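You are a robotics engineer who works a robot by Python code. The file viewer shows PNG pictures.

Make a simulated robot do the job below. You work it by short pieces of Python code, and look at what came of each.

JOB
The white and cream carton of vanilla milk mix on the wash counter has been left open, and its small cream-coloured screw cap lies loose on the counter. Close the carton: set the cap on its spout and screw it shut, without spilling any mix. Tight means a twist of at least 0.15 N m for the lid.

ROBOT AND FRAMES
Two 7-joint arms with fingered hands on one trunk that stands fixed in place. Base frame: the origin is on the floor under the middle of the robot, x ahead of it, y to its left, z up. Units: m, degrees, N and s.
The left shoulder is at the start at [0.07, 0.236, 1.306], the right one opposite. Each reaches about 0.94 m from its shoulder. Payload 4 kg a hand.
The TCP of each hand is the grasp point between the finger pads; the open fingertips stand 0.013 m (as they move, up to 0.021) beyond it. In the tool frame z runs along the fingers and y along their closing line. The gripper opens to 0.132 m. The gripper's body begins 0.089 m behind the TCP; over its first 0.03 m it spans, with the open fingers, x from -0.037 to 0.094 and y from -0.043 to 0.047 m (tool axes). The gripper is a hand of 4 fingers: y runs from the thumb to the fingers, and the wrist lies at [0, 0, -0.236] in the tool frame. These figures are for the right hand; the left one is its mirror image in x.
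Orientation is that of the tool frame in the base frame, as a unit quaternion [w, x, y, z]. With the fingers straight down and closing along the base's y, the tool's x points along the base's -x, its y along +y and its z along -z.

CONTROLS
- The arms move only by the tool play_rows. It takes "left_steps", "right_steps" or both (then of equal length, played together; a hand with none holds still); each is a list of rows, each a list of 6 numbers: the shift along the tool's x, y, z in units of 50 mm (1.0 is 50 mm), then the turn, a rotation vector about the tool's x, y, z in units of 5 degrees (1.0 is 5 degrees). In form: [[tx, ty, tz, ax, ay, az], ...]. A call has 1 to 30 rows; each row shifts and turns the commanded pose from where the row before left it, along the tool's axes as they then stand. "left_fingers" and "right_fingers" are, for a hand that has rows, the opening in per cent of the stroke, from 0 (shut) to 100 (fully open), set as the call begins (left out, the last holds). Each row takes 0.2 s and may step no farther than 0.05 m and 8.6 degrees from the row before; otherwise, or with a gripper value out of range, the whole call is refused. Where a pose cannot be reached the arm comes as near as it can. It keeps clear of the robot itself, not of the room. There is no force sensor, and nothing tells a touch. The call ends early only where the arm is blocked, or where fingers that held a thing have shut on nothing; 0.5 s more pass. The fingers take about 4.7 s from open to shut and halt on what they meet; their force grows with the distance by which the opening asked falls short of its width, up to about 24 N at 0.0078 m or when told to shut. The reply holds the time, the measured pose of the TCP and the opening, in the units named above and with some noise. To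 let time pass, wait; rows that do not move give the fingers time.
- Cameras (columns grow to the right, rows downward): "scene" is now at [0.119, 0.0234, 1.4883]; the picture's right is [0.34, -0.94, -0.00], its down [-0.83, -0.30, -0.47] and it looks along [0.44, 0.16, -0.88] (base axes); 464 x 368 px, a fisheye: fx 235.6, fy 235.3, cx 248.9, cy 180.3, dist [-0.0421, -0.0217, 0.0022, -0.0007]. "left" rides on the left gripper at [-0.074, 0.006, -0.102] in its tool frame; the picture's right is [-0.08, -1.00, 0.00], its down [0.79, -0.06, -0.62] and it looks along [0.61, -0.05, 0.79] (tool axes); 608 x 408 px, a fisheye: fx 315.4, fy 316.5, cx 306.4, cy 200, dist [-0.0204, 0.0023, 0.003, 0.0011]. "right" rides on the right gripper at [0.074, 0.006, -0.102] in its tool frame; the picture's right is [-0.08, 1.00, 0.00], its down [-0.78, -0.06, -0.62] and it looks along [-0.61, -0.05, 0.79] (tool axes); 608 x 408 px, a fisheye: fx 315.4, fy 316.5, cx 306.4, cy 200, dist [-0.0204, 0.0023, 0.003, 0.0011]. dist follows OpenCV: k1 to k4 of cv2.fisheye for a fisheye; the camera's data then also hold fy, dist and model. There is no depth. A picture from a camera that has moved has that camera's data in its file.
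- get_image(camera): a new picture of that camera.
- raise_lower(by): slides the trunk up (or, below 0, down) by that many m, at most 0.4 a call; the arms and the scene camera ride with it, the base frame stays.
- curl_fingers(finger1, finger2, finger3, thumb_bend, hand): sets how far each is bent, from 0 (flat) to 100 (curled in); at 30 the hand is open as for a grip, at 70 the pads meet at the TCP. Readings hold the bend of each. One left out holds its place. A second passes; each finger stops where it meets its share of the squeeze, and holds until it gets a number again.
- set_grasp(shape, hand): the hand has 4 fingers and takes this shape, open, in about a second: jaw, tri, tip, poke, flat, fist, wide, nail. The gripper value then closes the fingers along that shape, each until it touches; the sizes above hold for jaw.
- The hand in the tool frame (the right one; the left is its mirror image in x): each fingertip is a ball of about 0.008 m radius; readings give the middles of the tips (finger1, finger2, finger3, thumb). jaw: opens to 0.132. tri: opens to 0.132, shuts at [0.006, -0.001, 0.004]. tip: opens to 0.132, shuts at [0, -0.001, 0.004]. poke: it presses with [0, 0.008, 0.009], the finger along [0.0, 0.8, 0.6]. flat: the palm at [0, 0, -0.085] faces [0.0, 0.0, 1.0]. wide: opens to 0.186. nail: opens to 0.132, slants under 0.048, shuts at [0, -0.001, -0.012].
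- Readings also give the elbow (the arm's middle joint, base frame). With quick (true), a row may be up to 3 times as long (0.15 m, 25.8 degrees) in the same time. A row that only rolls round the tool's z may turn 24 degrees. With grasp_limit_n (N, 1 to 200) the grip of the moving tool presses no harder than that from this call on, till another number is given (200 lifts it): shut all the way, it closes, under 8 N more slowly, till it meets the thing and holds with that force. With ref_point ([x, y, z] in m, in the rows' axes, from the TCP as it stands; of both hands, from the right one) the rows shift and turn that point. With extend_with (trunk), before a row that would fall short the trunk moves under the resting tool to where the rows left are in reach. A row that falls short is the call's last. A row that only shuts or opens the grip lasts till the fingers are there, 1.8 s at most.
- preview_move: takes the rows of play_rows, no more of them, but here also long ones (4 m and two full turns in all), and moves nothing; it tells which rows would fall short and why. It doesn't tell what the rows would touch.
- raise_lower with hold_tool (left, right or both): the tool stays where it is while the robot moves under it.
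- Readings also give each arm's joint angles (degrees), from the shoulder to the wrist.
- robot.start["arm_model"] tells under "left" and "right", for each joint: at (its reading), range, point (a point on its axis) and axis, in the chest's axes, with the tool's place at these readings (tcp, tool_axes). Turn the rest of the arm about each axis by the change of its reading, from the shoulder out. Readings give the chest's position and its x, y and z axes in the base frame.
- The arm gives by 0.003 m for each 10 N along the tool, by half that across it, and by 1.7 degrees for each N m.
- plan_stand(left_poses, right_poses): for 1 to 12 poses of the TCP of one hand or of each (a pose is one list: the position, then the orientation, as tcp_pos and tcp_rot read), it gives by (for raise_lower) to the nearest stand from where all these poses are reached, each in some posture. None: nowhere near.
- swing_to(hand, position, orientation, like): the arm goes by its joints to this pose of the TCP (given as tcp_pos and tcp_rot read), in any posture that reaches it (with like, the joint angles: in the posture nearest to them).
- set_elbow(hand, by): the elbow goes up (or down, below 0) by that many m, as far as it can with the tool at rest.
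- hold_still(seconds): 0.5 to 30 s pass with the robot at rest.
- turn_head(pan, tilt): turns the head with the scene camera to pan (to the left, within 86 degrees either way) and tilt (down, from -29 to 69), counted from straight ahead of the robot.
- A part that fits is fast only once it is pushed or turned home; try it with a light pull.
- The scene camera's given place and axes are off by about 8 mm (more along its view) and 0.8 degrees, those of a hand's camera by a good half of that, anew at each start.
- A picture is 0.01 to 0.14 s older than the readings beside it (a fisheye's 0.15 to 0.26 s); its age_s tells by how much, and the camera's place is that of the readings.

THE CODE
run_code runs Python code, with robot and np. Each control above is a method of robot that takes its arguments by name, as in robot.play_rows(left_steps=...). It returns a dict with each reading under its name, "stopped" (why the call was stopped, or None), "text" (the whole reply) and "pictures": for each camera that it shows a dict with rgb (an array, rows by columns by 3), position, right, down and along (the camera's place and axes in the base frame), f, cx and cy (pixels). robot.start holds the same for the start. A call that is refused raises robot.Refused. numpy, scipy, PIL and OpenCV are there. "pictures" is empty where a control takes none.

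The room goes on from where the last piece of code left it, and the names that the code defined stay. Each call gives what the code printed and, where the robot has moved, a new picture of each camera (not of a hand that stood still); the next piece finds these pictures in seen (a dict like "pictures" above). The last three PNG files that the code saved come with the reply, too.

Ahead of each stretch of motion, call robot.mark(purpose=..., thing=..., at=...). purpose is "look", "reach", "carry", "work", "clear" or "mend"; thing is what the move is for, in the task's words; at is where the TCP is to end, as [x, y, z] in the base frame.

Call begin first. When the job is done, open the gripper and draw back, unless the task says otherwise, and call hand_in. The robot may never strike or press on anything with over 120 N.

Request:
begin()

```text
The code runs in /workdir/runs/start0.
t: 0.0
left_tcp_pos: [0.4508, 0.1779, 1.2882]
left_tcp_rot: [-0.001, -0.001, 1.0, 0.0]
left_opening: 0.1319
left_shape: jaw
left_bend: [30.0, 30.0, 30.0, 30.0]
left_fingertips: [[-0.0233, 0.0737, 0.0047], [0.0008, 0.0745, 0.0038], [0.0229, 0.074, 0.0042], [-0.0001, -0.0758, 0.0033]]
left_joint angles: [150.9, 30.4, -119.1, 106.4, -83.7, 49.8, -114.9]
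left_elbow: [0.2339, 0.3867, 1.5737]
right_tcp_pos: [0.3723, -0.178, 1.3215]
right_tcp_rot: [0.0, 0.0, 1.0, 0.0]
right_opening: 0.1318
right_shape: jaw
right_bend: [30.0, 30.0, 30.0, 30.0]
right_fingertips: [[0.0236, 0.0742, 0.004], [-0.0005, 0.0737, 0.0052], [-0.0233, 0.0735, 0.0049], [0.0006, -0.0755, 0.0041]]
right_joint angles: [-15.3, 146.5, 60.0, 118.1, -79.7, 59.7, 73.2]
right_elbow: [0.1645, -0.4095, 1.5941]
trunk travel left (down, up): [-0.785, 0.155]
chest position: [0.0041, 0.0006, 1.3053]
chest axes: [[1.0, 0.0004, -0.0026], [-0.0004, 1.0, 0.0], [0.0026, 0.0, 1.0]]
head pan, tilt: [19.7, 62.0]
at 0 s; pictures: scene, right, left
```

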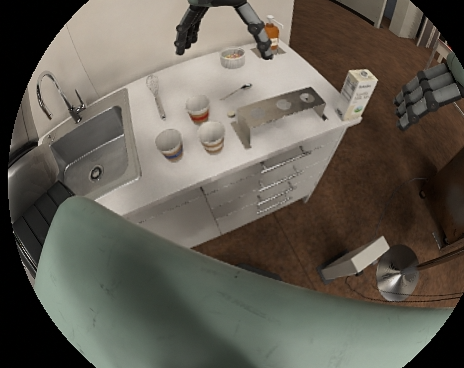

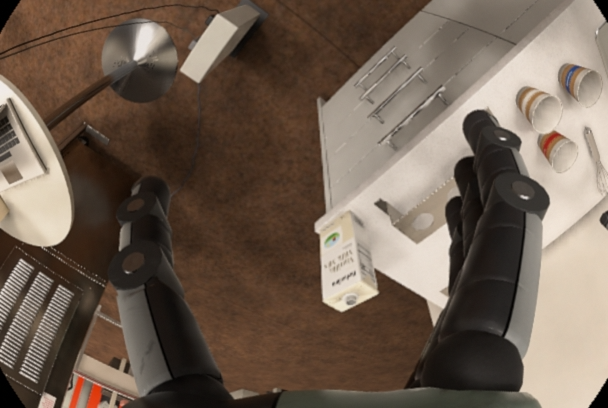

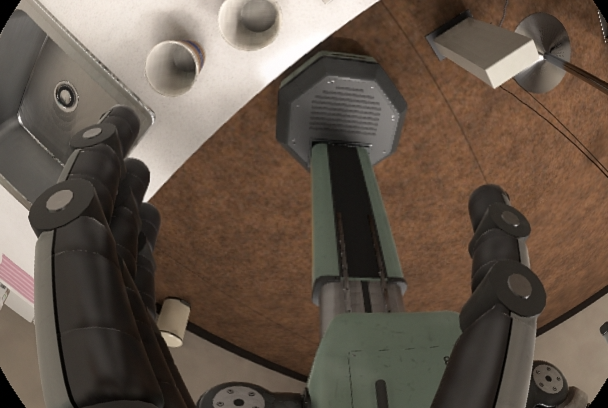

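```python
from PIL import Image
import cv2
print(robot.start.keys())
P=robot.start['pictures']
for k,v in P.items():
    print(k,{a:b for a,b in v.items() if a!='rgb'})
    Image.fromarray(v['rgb']).resize((v['rgb'].shape[1]*3,v['rgb'].shape[0]*3),Image.BICUBIC).save(f's_{k}.png')
print(robot.start['arm_model'])
```

```text
dict_keys(['stopped', 'text', 't', 'left_tcp_pos', 'left_tcp_rot', 'left_opening', 'left_shape', 'left_bend', 'left_fingertips', 'left_joint angles', 'left_elbow', 'right_tcp_pos', 'right_tcp_rot', 'right_opening', 'right_shape', 'right_bend', 'right_fingertips', 'right_joint angles', 'right_elbow', 'trunk travel left (down, up)', 'chest position', 'chest axes', 'head pan, tilt', 'pictures', 'arm_model'])
scene {'position': array([0.119 , 0.0234, 1.4883]), 'right': array([ 3.374e-01, -9.414e-01, -9.000e-04]), 'down': array([-0.8323, -0.2979, -0.4675]), 'along': array([ 0.4398,  0.1585, -0.884 ]), 'f': 235.6, 'cx': 248.9, 'cy': 180.3, 'fy': 235.3, 'dist': array([-0.0421, -0.0217,  0.0022, -0.0007]), 'model': 'fisheye', 'age_s': 0.193}
right {'position': array([ 0.2972, -0.1713,  1.4215]), 'right': array([0.0794, 0.9968, 0.0013]), 'down': array([ 0.7857, -0.0634,  0.6154]), 'along': array([ 0.6136, -0.0478, -0.7881]), 'f': 315.4, 'cx': 306.4, 'cy': 200.0, 'fy': 316.5, 'dist': array([-0.0204,  0.0023,  0.003 ,  0.0011]), 'model': 'fisheye', 'age_s': 0.209}
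left {'position': array([0.5252, 0.1846, 1.3908]), 'right': array([ 0.0801, -0.9968,  0.0011]), 'down': array([-0.7837, -0.0622,  0.6181]), 'along': array([-0.616 , -0.0503, -0.7861]), 'f': 315.4, 'cx': 306.4, 'cy': 200.0, 'fy': 316.5, 'dist': array([-0.0204,  0.0023,  0.003 ,  0.0011]), 'model': 'fisheye', 'age_s': 0.217}
{'left': {'at': [150.86, 30.36, -119.15, 106.37, -83.69, 49.83, -114.92], 'range': [[-66.0, 170.0], [-23.0, 147.0], [-147.0, 147.0], [2.0, 144.0], [-84.0, 84.0], [-115.0, 115.0], [-172.0, 172.0]], 'point': [[0.0666, 0.1623, 0.0004], [0.0666, 0.2355, 0.0004], [0.1102, 0.2882, 0.0791], [0.232, 0.3874, 0.2673], [0.3893, 0.1535, 0.2721], [0.4438, 0.1788, 0.2217], [0.444, 0.1788, 0.1667]], 'axis': [[0.0, -1.0, 0.0], [-0.8747, 0.0, 0.4847], [-0.4182, -0.5054, -0.7548], [0.6446, 0.4203, -0.6386], [-0.5816, -0.2725, -0.7664], [-0.4223, 0.9064, -0.0018], [-0.004, 0.0001, 1.0]], 'slides': [False, False, False, False, False, False, False], 'tcp': [0.4448, 0.1788, -0.0146], 'tool_axes': [[-1.0, -0.001, -0.004], [-0.001, 1.0, -0.0001], [0.004, -0.0001, -1.0]]}, 'right': {'at': [-15.28, 146.5, 60.01, 118.12, -79.71, 59.72, 73.17], 'range': [[-66.0, 170.0], [-23.0, 147.0], [-147.0, 147.0], [2.0, 144.0], [-84.0, 84.0], [-115.0, 115.0], [-172.0, 172.0]], 'point': [[0.0666, -0.1622, 0.0005], [0.0666, -0.2355, 0.0005], [0.0893, -0.293, 0.0843], [0.1613, -0.4046, 0.2904], [0.2976, -0.1578, 0.2932], [0.3627, -0.1774, 0.2539], [0.363, -0.1774, 0.1989]], 'axis': [[0.0, -1.0, 0.0], [-0.9653, 0.0, 0.261], [0.2177, -0.552, 0.8049], [-0.7641, 0.4167, 0.4924], [0.4782, -0.1465, 0.866], [0.2896, 0.9572, 0.002], [0.0052, 0.0005, -1.0]], 'slides': [False, False, False, False, False, False, False], 'tcp': [0.3639, -0.1773, 0.0176], 'tool_axes': [[-1.0, 0.0001, -0.0052], [0.0001, 1.0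, 0.0005], [0.0052, 0.0005, -1.0]]}}
at 0 s; pictures: s_scene.png, s_right.png, s_left.png
```

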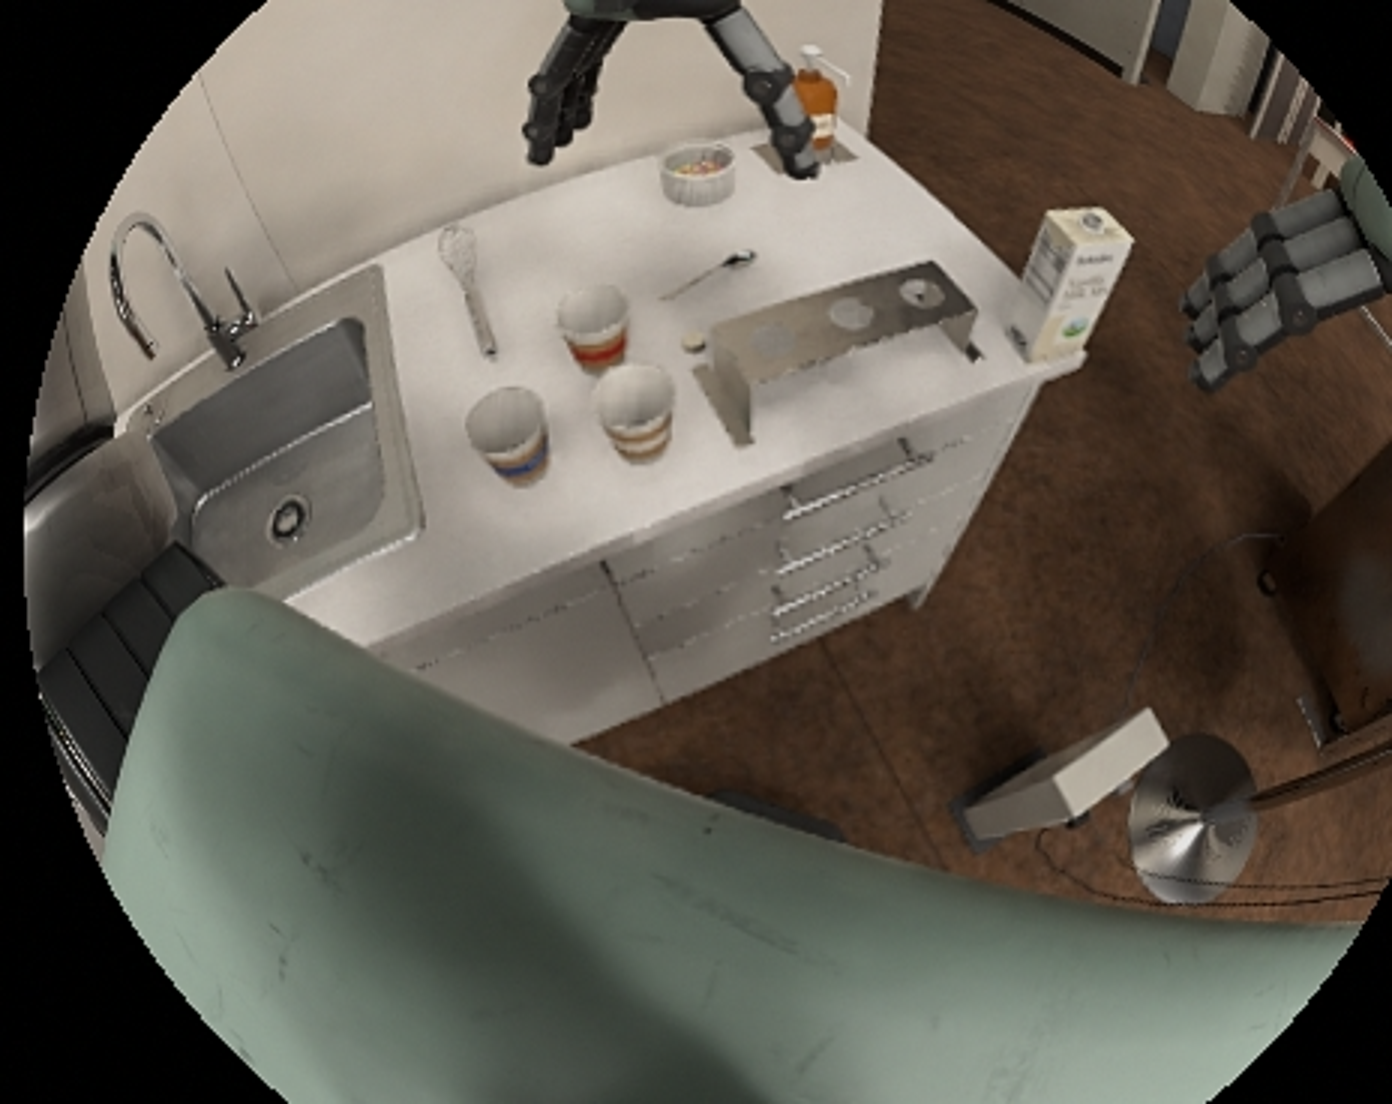

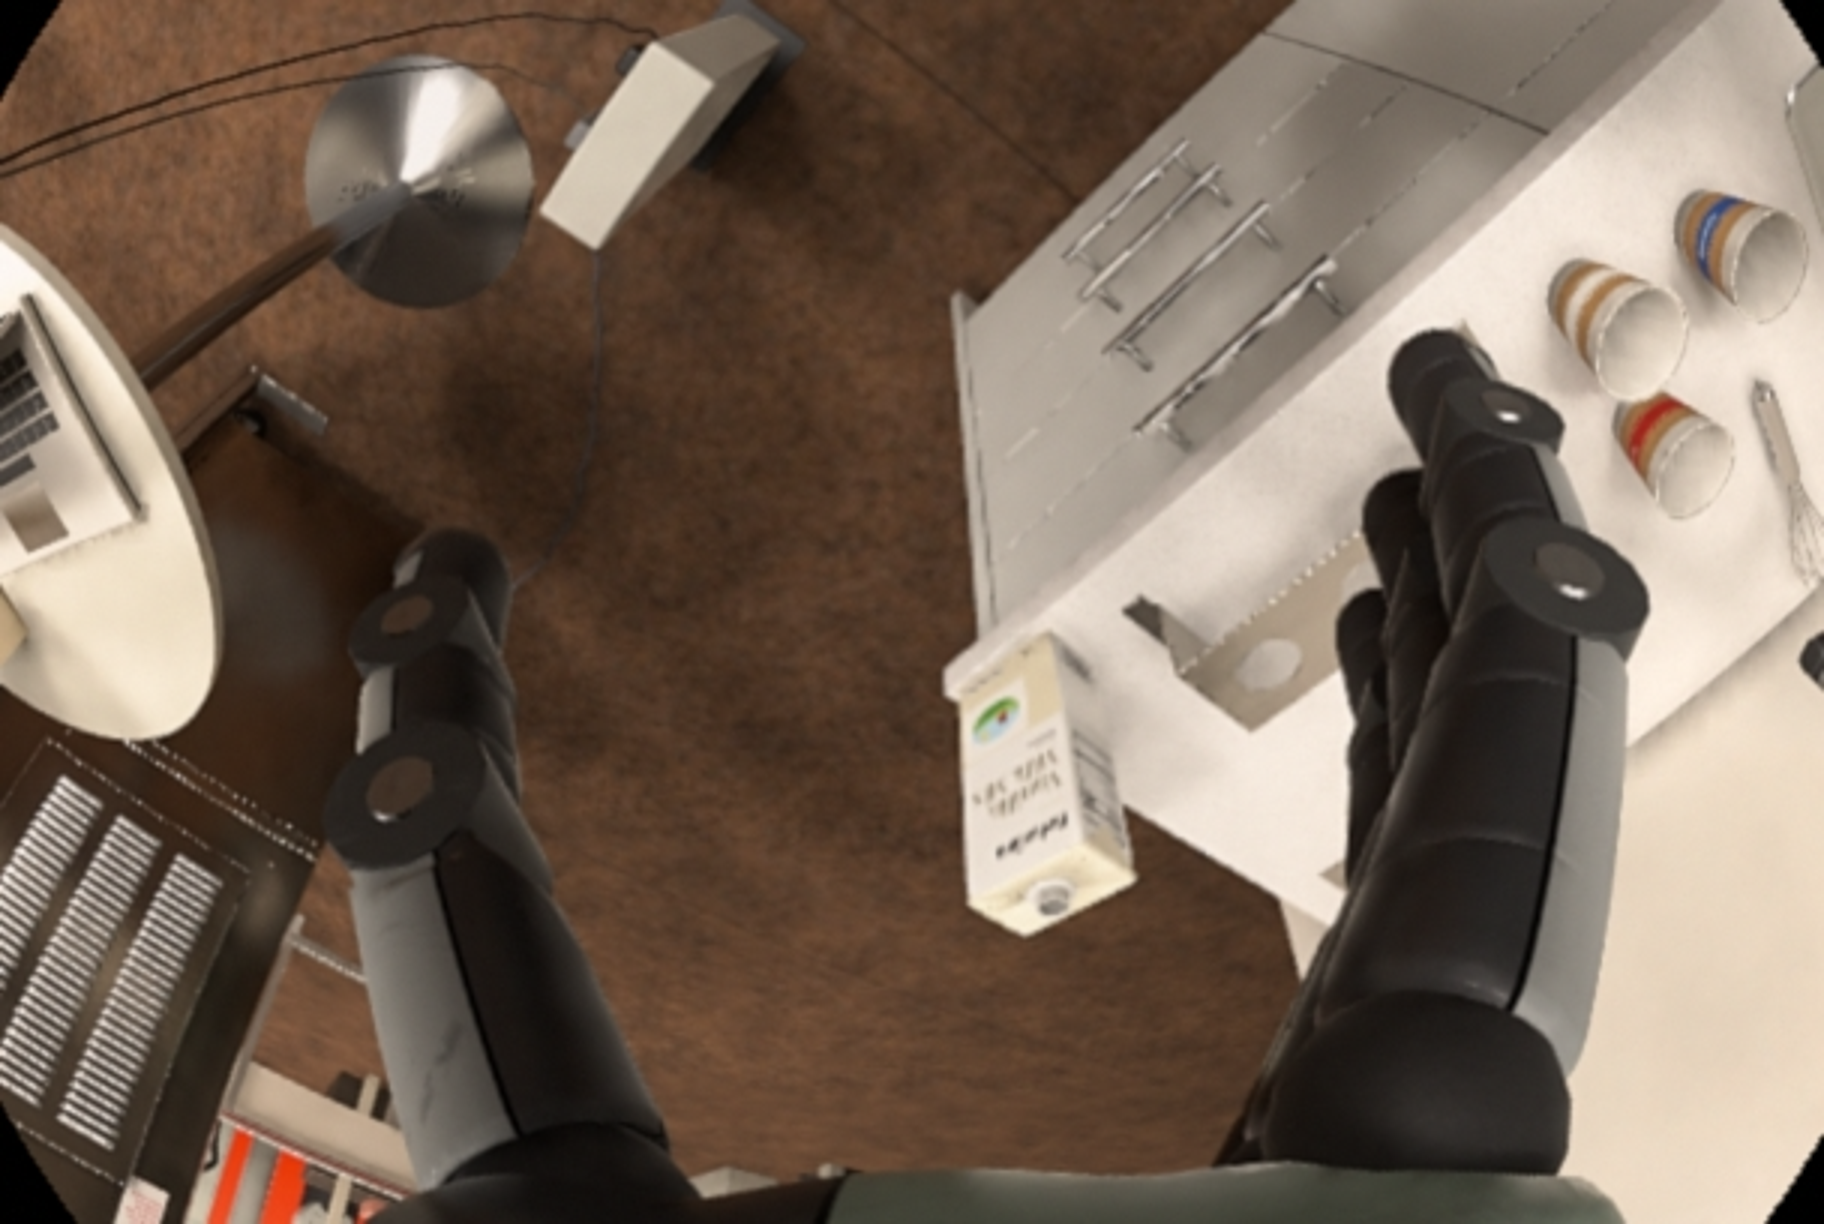

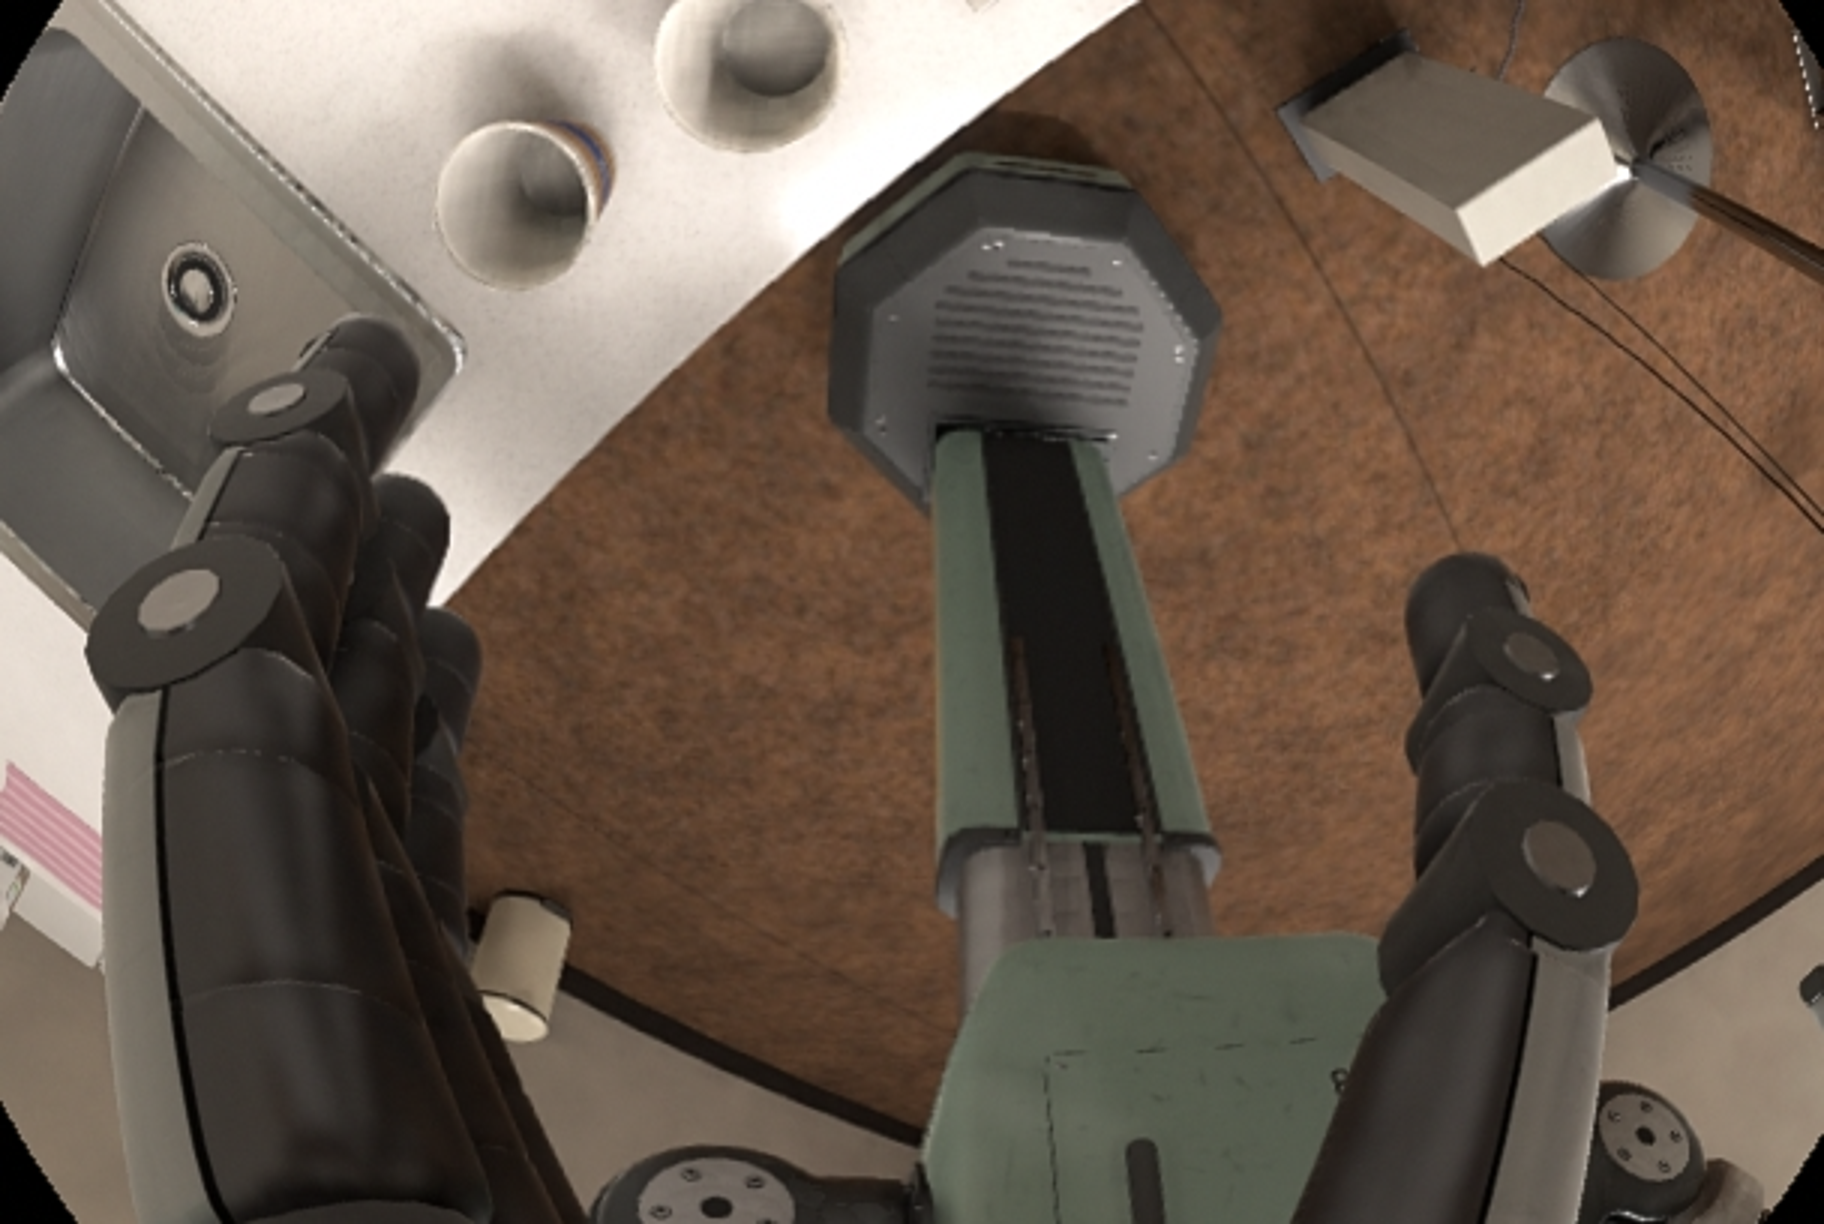

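```python
from scipy.spatial.transform import Rotation as Rot
np.set_printoptions(precision=4,suppress=True,linewidth=160)
def KD(p): return np.array([[p['f'],0,p['cx']],[0,p['fy'],p['cy']],[0,0,1.]]),np.array(p['dist'],float)
def CR(p): return np.stack([p['right'],p['down'],p['along']],1)
def ray(p,u,v):
    x=(u-p['cx'])/p['f'];y=(v-p['cy'])/p['fy'];td=np.hypot(x,y);k=p['dist'];t=td
    for _ in range(20):
        f=t*(1+k[0]*t**2+k[1]*t**4+k[2]*t**6+k[3]*t**8)-td
        t-=f/(1+3*k[0]*t**2+5*k[1]*t**4+7*k[2]*t**6+9*k[3]*t**8)
    d=np.array([np.sin(t)*x/max(td,1e-9),np.sin(t)*y/max(td,1e-9),np.cos(t)])
    return np.array(p['position']),CR(p)@d
def proj(p,X):
    X=np.atleast_2d(X);c=(X-p['position'])@CR(p);r=np.hypot(c[:,0],c[:,1]);t=np.arctan2(r,c[:,2]);k=p['dist']
    td=t*(1+k[0]*t**2+k[1]*t**4+k[2]*t**6+k[3]*t**8)
    r=np.maximum(r,1e-9)
    return np.stack([p['cx']+p['f']*td*c[:,0]/r,p['cy']+p['fy']*td*c[:,1]/r],1)
def tri(obs):
    A=np.zeros((3,3));b=np.zeros(3);rs=[ray(*o) for o in obs]
    for o,d in rs:
        M=np.eye(3)-np.outer(d,d);A+=M;b+=M@o
    X=np.linalg.solve(A,b)
    return X,[round(float(np.linalg.norm(np.cross(X-o,d))),4) for o,d in rs]
def onz(p,u,v,z):
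    o,d=ray(p,u,v);return o+d*(z-o[2])/d[2]
def crop(p,u0,v0,u1,v1,s,name,pts=None,rgb=None,grid=10):
    im=(p['rgb'] if rgb is None else rgb)[v0:v1,u0:u1]
    im=cv2.resize(np.clip(im,0,255).astype(np.uint8),None,fx=s,fy=s,interpolation=cv2.INTER_CUBIC).copy()
    for u in range((u0//grid+1)*grid,u1,grid):
        x=int((u-u0+.5)*s);cv2.line(im,(x,0),(x,8),(0,0,255),1);cv2.putText(im,str(u),(x-12,20),0,.4,(0,0,255),1)
    for v in range((v0//grid+1)*grid,v1,grid):
        y=int((v-v0+.5)*s);cv2.line(im,(0,y),(8,y),(0,0,255),1);cv2.putText(im,str(v),(10,y+4),0,.4,(0,0,255),1)
    if pts is not None:
        for u,v in pts: cv2.circle(im,(int((u-u0+.5)*s),int((v-v0+.5)*s)),1,(255,0,0),-1)
    Image.fromarray(im).save(name)
def avg(cam,n=6):
    L=[robot.get_image(camera=cam)['pictures'][cam] for _ in range(n)]
    p=dict(L[-1]);p['rgb']=np.mean([l['rgb'].astype(float) for l in L],0).round().astype(np.uint8)
    for k in ['position','right','down','along']: p[k]=np.mean([l[k] for l in L],0)
    return p
S0=avg('scene',4);R0=avg('right',4);L0=P['left']
crop(S0,320,55,395,135,12,'a.png');crop(R0,300,195,395,325,9,'b.png');crop(S0,180,75,300,160,10,'c.png')
```

```text
at 0 s; pictures: a.png, b.png, c.png
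```

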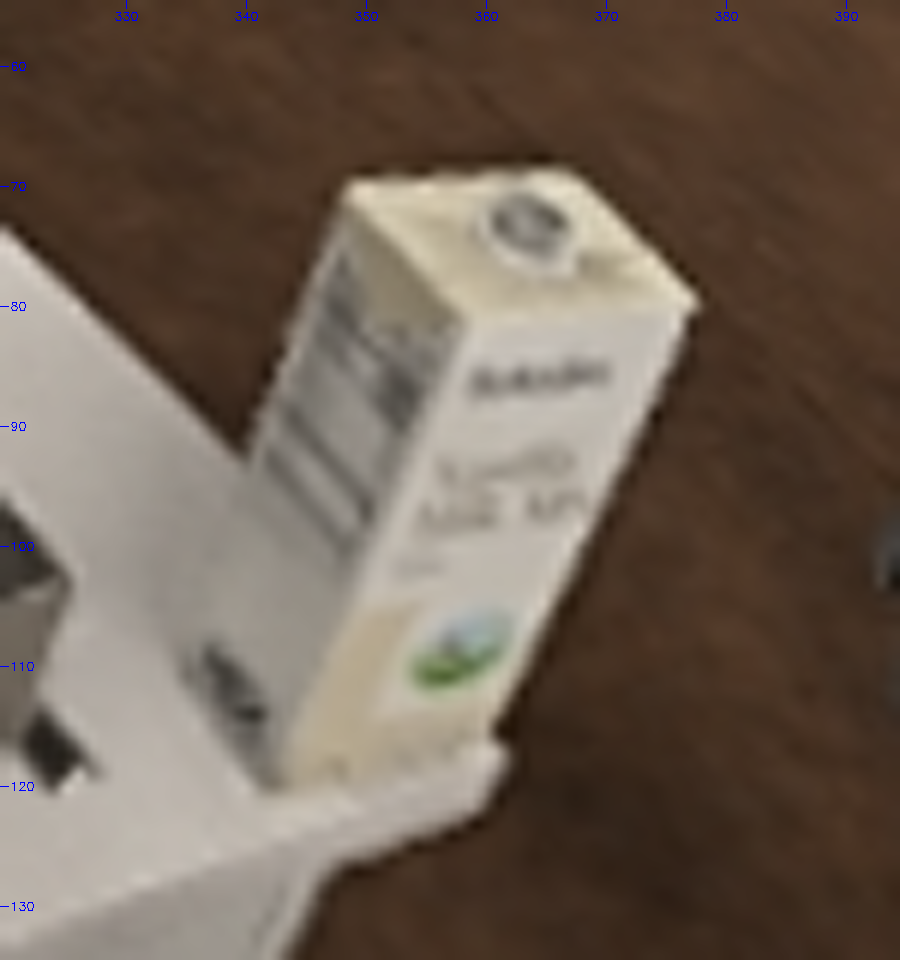

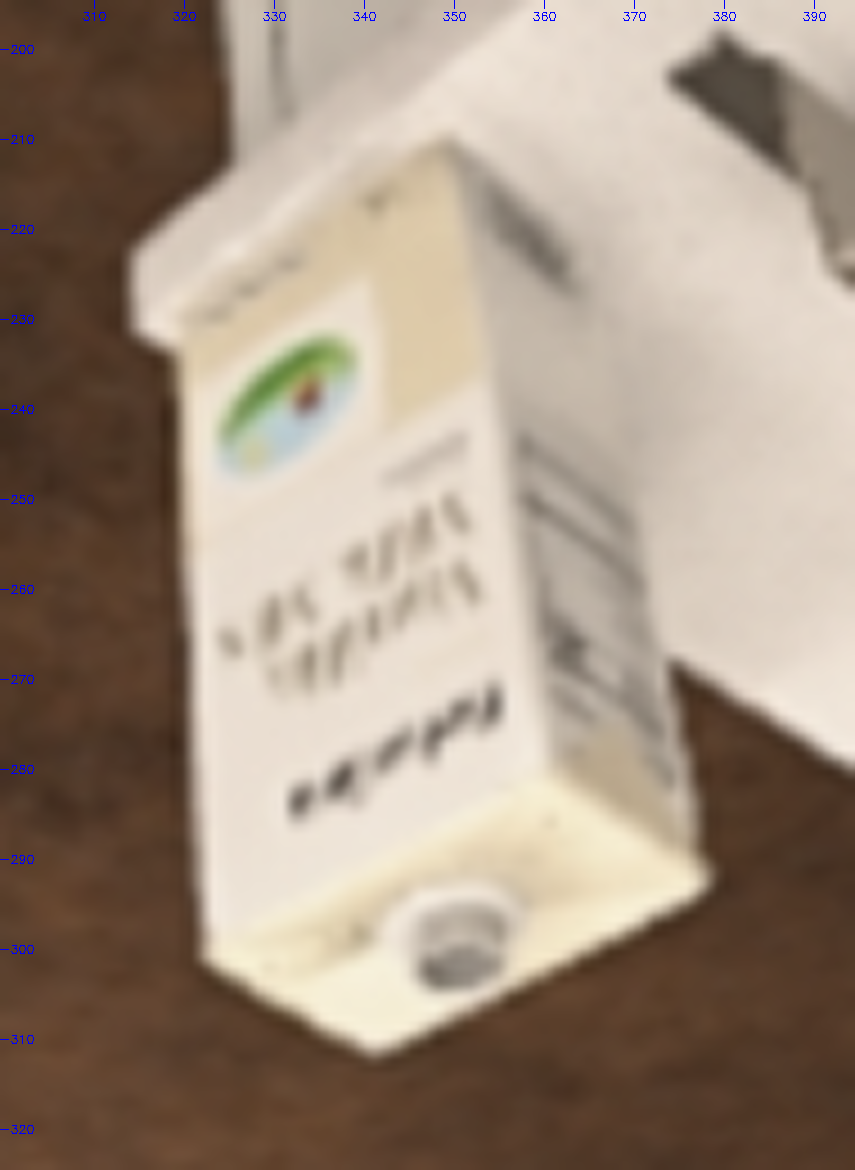

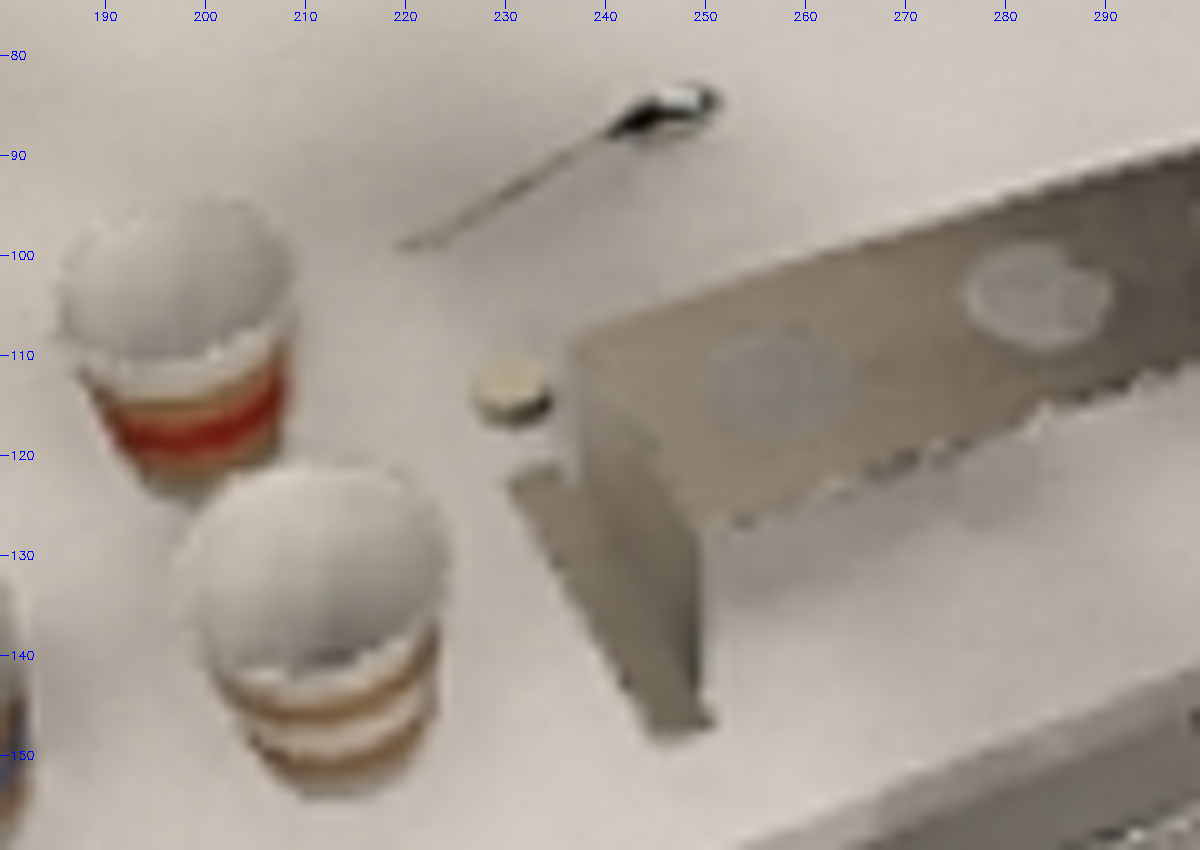

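```python
pairs={'spout':((363.6,73.0),(350.8,299.8)),
'topFL':((357.8,80.8),(361,280.5)),'topFR':((377.6,79.6),(322,301)),'topBL':((348.3,69.5),(378.6,292.5)),'topBR':((366.8,68.4),(341.3,312)),
'botFL':((342.8,120.5),(349.3,210)),'botFR':((360,116),(319.5,230)),'ctr corner':((362,117.3),(314.3,231.3)),
'logo':((357.7,108.4),(331.5,239.5)),
'rackfoot':((324,120.7),(380,198)),'rackfoot2':((327.3,118.5),(373.5,203)),
'rackTopFR':((325.5,103),(392,225)),'rackTopBR':((311,86.5),(418,244)),
'cupblue':((168.5,139.5),(587,87)),'cupwh':((211,131),(546,113.5)),'cupred':((197,102.5),(563.5,156)),
'whisk':((163.5,117.5),(587,128))}
for k,(a,b) in pairs.items(): print(k,*tri([(S0,*a),(R0,*b)]))
print(tri([(S0,168.5,139.5),(R0,587,87),(L0,171.5,68)]))
print(tri([(S0,211,131),(R0,546,113.5),(L0,249,21)]))
```

```text
spout [ 0.804  -0.1252  1.0936] [0.0066, 0.0066]
topFL [ 0.7574 -0.1069  1.0838] [0.0062, 0.0062]
topFR [ 0.8089 -0.1797  1.0881] [0.006, 0.006]
topBL [ 0.7942 -0.0718  1.0899] [0.0075, 0.0075]
topBR [ 0.8611 -0.1422  1.0851] [0.0071, 0.0071]
botFL [ 0.7384 -0.1094  0.9093] [0.0072, 0.0072]
botFR [ 0.7899 -0.1755  0.913 ] [0.0089, 0.0089]
ctr corner [ 0.8044 -0.1885  0.8994] [0.0077, 0.0077]
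logo [ 0.7824 -0.1516  0.9515] [0.0077, 0.0077]
rackfoot [ 0.7176 -0.0424  0.8994] [0.006, 0.006]
rackfoot2 [ 0.7356 -0.054   0.8955] [0.008, 0.008]
rackTopFR [ 0.7365 -0.0285  0.9656] [0.0055, 0.0055]
rackTopBR [0.7896 0.0337 0.976 ] [0.0058, 0.0058]
cupblue [0.4206 0.38   0.9669] [0.006, 0.006]
cupwh [0.485  0.2691 0.9712] [0.0053, 0.0053]
cupred [0.5835 0.3679 0.9675] [0.0071, 0.0071]
whisk [0.5393 0.4968 0.906 ] [0.0057, 0.0057]
(array([0.4168, 0.3693, 0.9754]), [0.0085, 0.005, 0.0043])
(array([0.4801, 0.2587, 0.9811]), [0.0086, 0.0045, 0.0061])
at 0 s; pictures: none, as the robot has not moved
```

```python
def ortho(p,z,x0,x1,y0,y1,res,name=None,step=0.05):
    xs=np.arange(x1,x0,-res);ys=np.arange(y1,y0,-res)
    X,Y=np.meshgrid(xs,ys,indexing='ij')
    uv=proj(p,np.stack([X.ravel(),Y.ravel(),np.full(X.size,z)],1)).reshape(*X.shape,2).astype(np.float32)
    im=cv2.remap(p['rgb'],uv[...,0],uv[...,1],cv2.INTER_CUBIC)
    if name:
        im2=im.copy()
        for x in np.arange(np.ceil(x0/step)*step,x1,step):
            r=int(round((x1-x)/res));cv2.putText(im2,f'{x:.2f}',(2,r+4),0,.4,(0,0,255),1)
            for y in np.arange(np.ceil(y0/step)*step,y1,step):
                c=int(round((y1-y)/res));cv2.circle(im2,(c,r),1,(0,0,255),-1)
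        for y in np.arange(np.ceil(y0/step)*step,y1,step):
            c=int(round((y1-y)/res));cv2.putText(im2,f'{y:.2f}',(c-15,12),0,.4,(0,0,255),1)
        Image.fromarray(im2).save(name)
    return im
ortho(S0,0.91,0.25,1.15,-0.3,0.65,0.001,'a.png')
print('cap',onz(S0,230.8,112.4,0.922))
print('rack top L',onz(S0,237,108,0.98),onz(S0,249.5,128,0.98),'foot',onz(S0,230,123,0.91),onz(S0,245,149,0.91))
def Q(R):
    q=Rot.from_matrix(R).as_quat();return [float(q[3]),*map(float,q[:3])]
def RM(q): return Rot.from_quat([*q[1:],q[0]]).as_matrix()
def Rdown(az):
    a=np.radians(az);y=np.array([np.cos(a),np.sin(a),0]);z=np.array([0,0,-1.]);return np.stack([np.cross(y,z),y,z],1)
def Rside(az):
    a=np.radians(az);z=np.array([np.cos(a),np.sin(a),0]);x=np.array([0,0,1.]);return np.stack([x,np.cross(z,x),z],1)
print(robot.plan_stand(left_poses=[[0.80,-0.125,1.11,*Q(Rdown(90))]])['text'])
print(robot.plan_stand(right_poses=[[0.80,-0.125,1.11,*Q(Rdown(90))]])['text'])
print(robot.plan_stand(right_poses=[[0.80,-0.125,1.04,*Q(Rside(36))],[0.55,0.05,1.06,*Q(Rside(45))]],left_poses=[[0.6,0.27,0.92,*Q(Rdown(40))],[0.55,0.05,1.13,*Q(Rdown(90))]])['text'])
rs=[robot.get_image(camera='left') for _ in range(8)]
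print(rs[0].keys())
for r in rs: print(r.get('t'),r.get('left_tcp_pos'),r.get('left_tcp_rot'),r.get('left_joint angles'),r['pictures']['left']['position'],r['pictures']['left']['right'])
```

```text
cap [0.6224 0.2687 0.922 ]
rack top L [0.5947 0.233  0.98  ] [0.53   0.1694 0.98  ] foot [0.5863 0.2573 0.91  ] [0.5032 0.1741 0.91  ]
by: None
by: None
by: -0.1
dict_keys(['stopped', 'text', 'taken', 'pictures'])
None None None None [0.5252 0.1846 1.3908] [ 0.0801 -0.9968  0.0011]
None None None None [0.5252 0.1846 1.3908] [ 0.0801 -0.9968  0.0011]
None None None None [0.5252 0.1846 1.3908] [ 0.0801 -0.9968  0.0011]
None None None None [0.5252 0.1846 1.3908] [ 0.0801 -0.9968  0.0011]
None None None None [0.5252 0.1846 1.3908] [ 0.0801 -0.9968  0.0011]
None None None None [0.5252 0.1846 1.3908] [ 0.0801 -0.9968  0.0011]
None None None None [0.5252 0.1846 1.3908] [ 0.0801 -0.9968  0.0011]
None None None None [0.5252 0.1846 1.3908] [ 0.0801 -0.9968  0.0011]
at 0 s; pictures: scene, a.png
```

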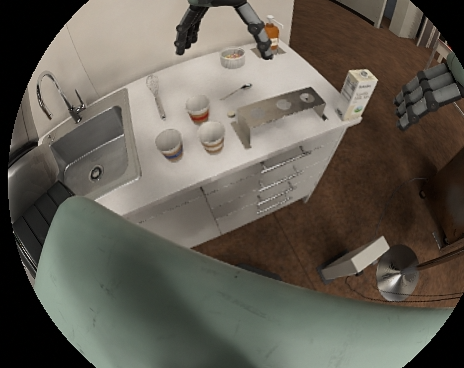

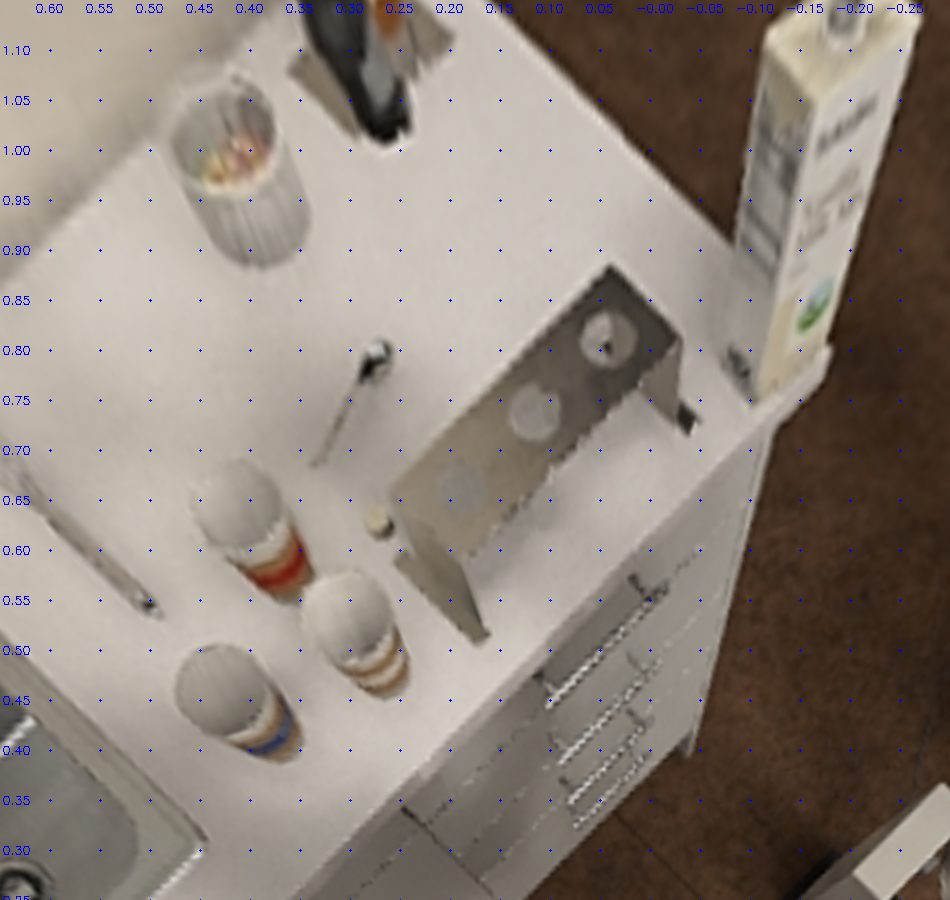

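```python
from scipy.optimize import least_squares
AM=robot.start['arm_model']
def fk(h,q,chest=None,CA=None):
    m=AM[h];R=np.eye(3);t=np.zeros(3);pts=[]
    for i in range(7):
        p=np.array(m['point'][i]);a=np.array(m['axis'][i]);a=a/np.linalg.norm(a)
        pts.append(R@p+t)
        Ri=Rot.from_rotvec(a*np.radians(q[i]-m['at'][i])).as_matrix()
        t=R@(p-Ri@p)+t;R=R@Ri
    c=np.array(robot.start['chest position'] if chest is None else chest);A=np.array(robot.start['chest axes'] if CA is None else CA).T
    return A@(R@np.array(m['tcp'])+t)+c,A@R@np.array(m['tool_axes']).T,np.array(pts)@A.T+c
def ik(h,p,R,q0,cz,w=1e-4):
    rg=np.array(AM[h]['range']);ch=[0.0041,0.0006,cz]
    def f(q):
        pp,RR,_=fk(h,q,ch);return np.r_[(pp-p)*10,Rot.from_matrix(R.T@RR).as_rotvec()*2,w*(q-q0)]
    s=least_squares(f,np.clip(q0,rg[:,0]+1,rg[:,1]-1),bounds=(rg[:,0],rg[:,1]))
    return s.x,np.linalg.norm(s.fun[:6]),fk(h,s.x,ch)[2][3]
rng=np.random.default_rng(0)
def sols(h,p,R,cz,n=25):
    rg=np.array(AM[h]['range']);out=[]
    for _ in range(n):
        q,e,el=ik(h,np.array(p),R,rng.uniform(rg[:,0],rg[:,1]),cz,1e-5)
        if e<2e-3: out.append((np.min(np.minimum(q-rg[:,0],rg[:,1]-q)),q,el))
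    out.sort(key=lambda o:o[2][2])
    print(h,p,cz)
    for o in out: print('  ',round(o[0]),o[1].round(0),o[2].round(2))
for cz in [1.2]:
    sols('right',[0.8,-0.125,1.045],Rside(36),cz,16)
    sols('right',[0.6,0.05,1.045],Rside(45),cz,16)
    sols('left',[0.62,0.27,0.92],Rdown(-10),cz,20)
    sols('left',[0.6,0.05,1.12],Rdown(-10),cz,20)
```

```text
right [0.8, -0.125, 1.045] 1.2
   44 [ 35.  21. -13.  83. -33.  -8. 125.] [ 0.28 -0.35  0.95]
   0 [  95.   40. -130.   83.   35.   -8. -172.] [ 0.35 -0.44  1.21]
   0 [  95.   40. -130.   83.   35.   -8. -172.] [ 0.35 -0.44  1.21]
   0 [  95.   40. -130.   83.   35.   -8. -172.] [ 0.35 -0.44  1.21]
   0 [  95.   40. -130.   83.   35.   -8. -172.] [ 0.35 -0.44  1.21]
   0 [  95.   40. -130.   83.   35.   -8. -172.] [ 0.35 -0.44  1.21]
   0 [  95.   40. -130.   83.   35.   -8. -172.] [ 0.35 -0.44  1.21]
   1 [  96.   39. -132.   83.   36.   -9. -171.] [ 0.36 -0.44  1.21]
   5 [ 104.  -18.  135.   76.   69.  -67. -105.] [ 0.4  -0.15  1.26]
   0 [ 107.  -10.  147.   76.   70.  -58. -116.] [ 0.41 -0.19  1.28]
   0 [ 107.  -10.  147.   76.   70.  -58. -116.] [ 0.41 -0.19  1.28]
right [0.6, 0.05, 1.045] 1.2
   23 [ 10.  -0. -11. 118. -40. -30. 114.] [ 0.16 -0.23  0.86]
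   13 [  8. -10.  -4. 117. -49. -33. 109.] [ 0.15 -0.17  0.87]
   12 [  8. -11.  -3. 117. -49. -33. 109.] [ 0.15 -0.17  0.87]
   0 [  8. -23.   7. 116. -60. -37. 103.] [ 0.15 -0.1   0.89]
   25 [ 29.  32. -46. 119.  -6. -24. 135.] [ 0.24 -0.4   0.94]
   23 [ 58.  43. -85. 119.  18. -25. 149.] [ 0.31 -0.45  1.06]
   11 [  88.   39. -122.  118.   39.  -29.  161.] [ 0.36 -0.43  1.17]
left [0.62, 0.27, 0.92] 1.2
   0 [ 102.   34. -106.   74.  -84.   12.  119.] [0.37 0.41 1.26]
   0 [ 102.   34. -106.   74.  -84.   12.  119.] [0.37 0.41 1.26]
   0 [ 102.   34. -106.   74.  -84.   12.  119.] [0.37 0.41 1.26]
   11 [ 110.   31. -122.   78.  -73.   21.  124.] [0.37 0.39 1.29]
   0 [ 113.  -23.  127.   79.   67.   26. -155.] [0.38 0.12 1.31]
   4 [ 121.   25. -143.   82.  -54.   32.  135.] [0.36 0.37 1.34]
   0 [ 122.   23. -147.   83.  -50.   34.  137.] [0.36 0.36 1.35]
left [0.6, 0.05, 1.12] 1.2
   0 [ 129.    0. -122.   62.  -84.   48.  133.] [0.35 0.21 1.41]
   0 [ 129.    0. -122.   62.  -84.   48.  133.] [0.35 0.21 1.41]
at 0 s; pictures: none, as the robot has not moved
```

```python
from scipy.optimize import minimize
def best(h,p,R,cz,q0):
    rg=np.array(AM[h]['range']);ch=[0.0041,0.0006,cz]
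    def f(q):
        pp,RR,_=fk(h,q,ch);m=np.minimum(q-rg[:,0],rg[:,1]-q)[:6]
        return np.r_[(pp-p)*100,Rot.from_matrix(R.T@RR).as_rotvec()*20,0.05*np.exp(-m/10)]
    s=least_squares(f,q0);q=s.x
    return q.round(0),round(np.min(np.minimum(q-rg[:,0],rg[:,1]-q)[:6])),round(np.linalg.norm(s.fun[:6]),3),fk(h,q,ch)[2][3].round(2)
for cz in [1.2,1.25,1.305,1.36]:
    print(cz)
    print(' Rgrasp',*best('right',[0.8,-0.125,1.045],Rside(36),cz,[35,21,-13,83,-33,-8,125]))
    print(' Rhold ',*best('right',[0.6,0.05,1.045],Rside(45),cz,[35,21,-13,83,-33,-8,125]))
    print(' Lpick ',*best('left',[0.62,0.27,0.92],Rdown(-10),cz,[110,31,-122,78,-73,21,124]))
    for p in [[0.64,0.01,1.115],[0.6,0.05,1.115],[0.6,0.05,1.16],[0.56,0.09,1.115]]:
        print(' Lscrew',p,*best('left',p,Rdown(-10),cz,[110,31,-122,78,-73,21,124]))
```

```text
1.2
 Rgrasp [ 48.  40. -50.  85.  -8.  -1. 148.] 59 0.0 [ 0.3  -0.44  1.03]
 Rhold  [  73.   43. -103.  119.   28.  -27.  155.] 25 0.0 [ 0.33 -0.45  1.11]
 Lpick  [ 114.   30. -129.   79.  -67.   25.  127.] 17 0.0 [0.37 0.39 1.31]
 Lscrew [0.64, 0.01, 1.115] [ 129.  -15. -144.   48.  -68.   69.  137.] 3 0.002 [0.35 0.13 1.39]
 Lscrew [0.6, 0.05, 1.115] [ 135.   -1. -133.   69.  -67.   56.  144.] 14 0.0 [0.33 0.21 1.43]
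 Lscrew [0.6, 0.05, 1.16] [ 138.   -5. -137.   63.  -70.   65.  138.] 10 0.0 [0.32 0.19 1.44]
 Lscrew [0.56, 0.09, 1.115] [ 139.    9. -130.   86.  -66.   51.  150.] 17 0.0 [0.31 0.27 1.45]
1.25
 Rgrasp [ 50.  41. -61.  81.   2.   4. 151.] 63 0.0 [ 0.3  -0.44  1.08]
 Rhold  [ 62.  42. -98. 114.  30. -21. 148.] 30 0.0 [ 0.32 -0.44  1.12]
 Lpick  [ 108.   30. -127.   78.  -65.   21.  127.] 19 0.0 [0.37 0.39 1.33]
 Lscrew [0.64, 0.01, 1.115] [ 124.  -11. -136.   52.  -69.   58.  140.] 11 0.0 [0.36 0.15 1.42]
 Lscrew [0.6, 0.05, 1.115] [ 130.    2. -130.   74.  -65.   48.  148.] 17 0.0 [0.35 0.22 1.46]
 Lscrew [0.6, 0.05, 1.16] [ 134.   -1. -132.   70.  -67.   55.  145.] 15 0.0 [0.33 0.21 1.48]
 Lscrew [0.56, 0.09, 1.115] [ 134.   12. -128.   89.  -64.   43.  153.] 19 0.0 [0.33 0.28 1.48]
1.305
 Rgrasp [ 49.  38. -67.  75.   9.   8. 151.] 61 0.0 [ 0.3  -0.43  1.12]
 Rhold  [ 51.  39. -92. 108.  30. -14. 142.] 36 0.0 [ 0.29 -0.43  1.12]
 Lpick  [ 100.   30. -125.   74.  -63.   16.  126.] 21 0.0 [0.38 0.39 1.34]
 Lscrew [0.64, 0.01, 1.115] [ 119.   -8. -132.   56.  -67.   48.  143.] 15 0.0 [0.38 0.17 1.45]
 Lscrew [0.6, 0.05, 1.115] [ 124.    4. -128.   77.  -64.   41.  151.] 19 0.0 [0.37 0.24 1.48]
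 Lscrew [0.6, 0.05, 1.16] [ 129.    2. -129.   75.  -65.   47.  149.] 18 0.0 [0.35 0.23 1.51]
 Lscrew [0.56, 0.09, 1.115] [ 128.   13. -126.   92.  -63.   36.  155.] 21 0.0 [0.35 0.29 1.5 ]
1.36
 Rgrasp [ 48.  34. -71.  66.  15.  14. 152.] 57 0.0 [ 0.3  -0.41  1.16]
 Rhold  [ 39.  36. -82. 101.  26.  -6. 136.] 43 0.0 [ 0.26 -0.41  1.13]
 Lpick  [  93.   29. -122.   69.  -61.   13.  123.] 23 0.0 [0.39 0.38 1.36]
 Lscrew [0.64, 0.01, 1.115] [ 113.   -6. -129.   58.  -66.   41.  145.] 17 0.0 [0.39 0.18 1.48]
 Lscrew [0.6, 0.05, 1.115] [ 118.    5. -126.   78.  -63.   34.  152.] 21 0.0 [0.39 0.24 1.51]
 Lscrew [0.6, 0.05, 1.16] [ 123.    4. -127.   77.  -64.   39.  151.] 20 0.0 [0.37 0.24 1.53]
 Lscrew [0.56, 0.09, 1.115] [ 121.   14. -125.   92.  -62.   29.  156.] 22 0.0 [0.37 0.3  1.52]
at 0 s; pictures: none, as the robot has not moved
```

```python
from scipy.spatial.transform import Slerp
cmd={h:(np.array(robot.start[h+'_tcp_pos']),RM(robot.start[h+'_tcp_rot'])) for h in ['left','right']}
last=robot.start
def rows_from(h,poses):
    p,R=cmd[h];out=[]
    for p2,R2 in poses:
        out.append([*map(float,R.T@(p2-p)/0.05),*map(float,Rot.from_matrix(R.T@R2).as_rotvec(degrees=True)/5)]);p,R=p2,R2
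    return out
def line(a,b,n):
    rv=Rot.from_matrix(a[1].T@b[1]).as_rotvec()
    return [(a[0]+(np.array(b[0])-a[0])*s,a[1]@Rot.from_rotvec(rv*s).as_matrix()) for s in np.arange(1,n+1)/n]
def meas(h,r=None):
    r=r or last;return np.array(r[h+'_tcp_pos']),RM(r[h+'_tcp_rot'])
def report(r,hs=('left','right')):
    print('t',r['t'],'stopped',r['stopped'],'chest',r['chest position'])
    for h in hs:
        p,R=meas(h,r)
        print(h,p,'dp',(p-cmd[h][0]),'drot(base)',Rot.from_matrix(R@cmd[h][1].T).as_rotvec(degrees=True).round(2),'open',r[h+'_opening'],'q',r[h+'_joint angles'],'elbow',r[h+'_elbow'])
        print('   bend',r[h+'_bend'],'tips',r[h+'_fingertips'])
def play(left=None,right=None,**kw):
    global last
    a={}
    if left is not None:a['left_steps']=rows_from('left',left)
    if right is not None:a['right_steps']=rows_from('right',right)
    r=robot.play_rows(**a,**kw);last=r
    if left is not None:cmd['left']=left[-1]
    if right is not None:cmd['right']=right[-1]
    report(r,[h for h,v in (('left',left),('right',right)) if v is not None])
    if r['stopped']:print(r['text'])
    return r
n=22
Rpre=(np.array([0.64,-0.235,1.10]),Rside(36))
rp=line(cmd['right'],Rpre,n)
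print(Rot.from_matrix(cmd['right'][1].T@Rpre[1]).as_rotvec(degrees=True))
Lh=np.array([0.61,0.26,1.10])
lp=[(cmd['left'][0]+(Lh-cmd['left'][0])*s,Rdown(90+260*s)) for s in np.arange(1,n+1)/n]
print(robot.preview_move(left_steps=rows_from('left',lp),right_steps=rows_from('right',rp))['text'])
q=np.array(AM['right']['at'])
for p,R in rp:
    q,e,el=ik('right',p,R,q,1.305,1e-4);print(q.round(0),round(e,3),el.round(2),(p-0.236*R[:,2]).round(2))
```

```text
[-106.6512   34.6531  106.6512]
right hand would fall short: row 22 (row 22: joint 1, 7 at its end (1 is at the shoulder); short by 0.015 m and 7.0 degrees; another posture of the arm reaches the last pose; with extend_with the robot looks for a place from which the rows are in reach)
left fingertips at the last pose, as now bent (base frame): [[0.679, 0.225, 1.095], [0.683, 0.248, 1.095], [0.687, 0.27, 1.095], [0.535, 0.274, 1.096]]
right fingertips at the last pose, as now bent (base frame): [[0.685, -0.291, 1.123], [0.685, -0.291, 1.1], [0.685, -0.291, 1.077], [0.596, -0.171, 1.1]]
[-18. 143.  59. 117. -78.  58.  77.] 0.0 [ 0.18 -0.42  1.58] [ 0.39 -0.2   1.55]
[-21. 139.  58. 116. -76.  57.  81.] 0.0 [ 0.19 -0.44  1.56] [ 0.41 -0.22  1.53]
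[-24. 135.  58. 115. -73.  56.  86.] 0.0 [ 0.19 -0.46  1.54] [ 0.42 -0.25  1.52]
[-27. 131.  58. 115. -70.  54.  90.] 0.0 [ 0.2  -0.48  1.52] [ 0.43 -0.27  1.5 ]
[-30. 127.  58. 114. -68.  53.  94.] 0.0 [ 0.2 -0.5  1.5] [ 0.44 -0.29  1.48]
[-33. 123.  58. 114. -64.  51.  99.] 0.0 [ 0.2  -0.51  1.47] [ 0.45 -0.31  1.46]
[-36. 119.  58. 114. -61.  50. 103.] 0.0 [ 0.2  -0.53  1.45] [ 0.46 -0.33  1.44]
[-39. 115.  58. 113. -57.  48. 107.] 0.0 [ 0.19 -0.54  1.43] [ 0.46 -0.35  1.42]
[-42. 112.  58. 113. -52.  46. 111.] 0.0 [ 0.18 -0.55  1.41] [ 0.47 -0.37  1.4 ]
[-45. 108.  58. 113. -47.  44. 115.] 0.0 [ 0.18 -0.56  1.39] [ 0.47 -0.38  1.37]
[-48. 106.  58. 113. -41.  42. 120.] 0.0 [ 0.17 -0.56  1.37] [ 0.47 -0.39  1.35]
[-52. 103.  58. 114. -35.  40. 124.] 0.0 [ 0.16 -0.57  1.36] [ 0.47 -0.4   1.32]
[-55. 101.  57. 114. -29.  38. 129.] 0.0 [ 0.16 -0.57  1.34] [ 0.47 -0.41  1.3 ]
[-59. 100.  56. 114. -22.  35. 133.] 0.0 [ 0.15 -0.57  1.33] [ 0.47 -0.42  1.27]
[-63.  99.  55. 114. -14.  32. 138.] 0.0 [ 0.15 -0.57  1.32] [ 0.46 -0.42  1.25]
[-66.  99.  53. 114.  -6.  29. 142.] 0.0 [ 0.15 -0.57  1.32] [ 0.46 -0.42  1.22]
[-66. 100.  47. 113.   4.  25. 147.] 0.0 [ 0.15 -0.57  1.32] [ 0.46 -0.42  1.2 ]
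[-66. 102.  40. 113.  14.  21. 152.] 0.0 [ 0.17 -0.57  1.32] [ 0.45 -0.41  1.18]
[-66. 106.  33. 112.  25.  16. 158.] 0.0 [ 0.18 -0.56  1.33] [ 0.45 -0.41  1.16]
[-66. 112.  25. 111.  38.   9. 164.] 0.0 [ 0.21 -0.55  1.34] [ 0.45 -0.4   1.14]
[-66. 122.  14. 109.  54.   0. 172.] 0.009 [ 0.26 -0.52  1.36] [ 0.45 -0.39  1.12]
[-66. 123.  13. 112.  55.  -8. 172.] 0.178 [ 0.26 -0.52  1.36] [ 0.45 -0.37  1.1 ]
at 0 s; pictures: scene
```

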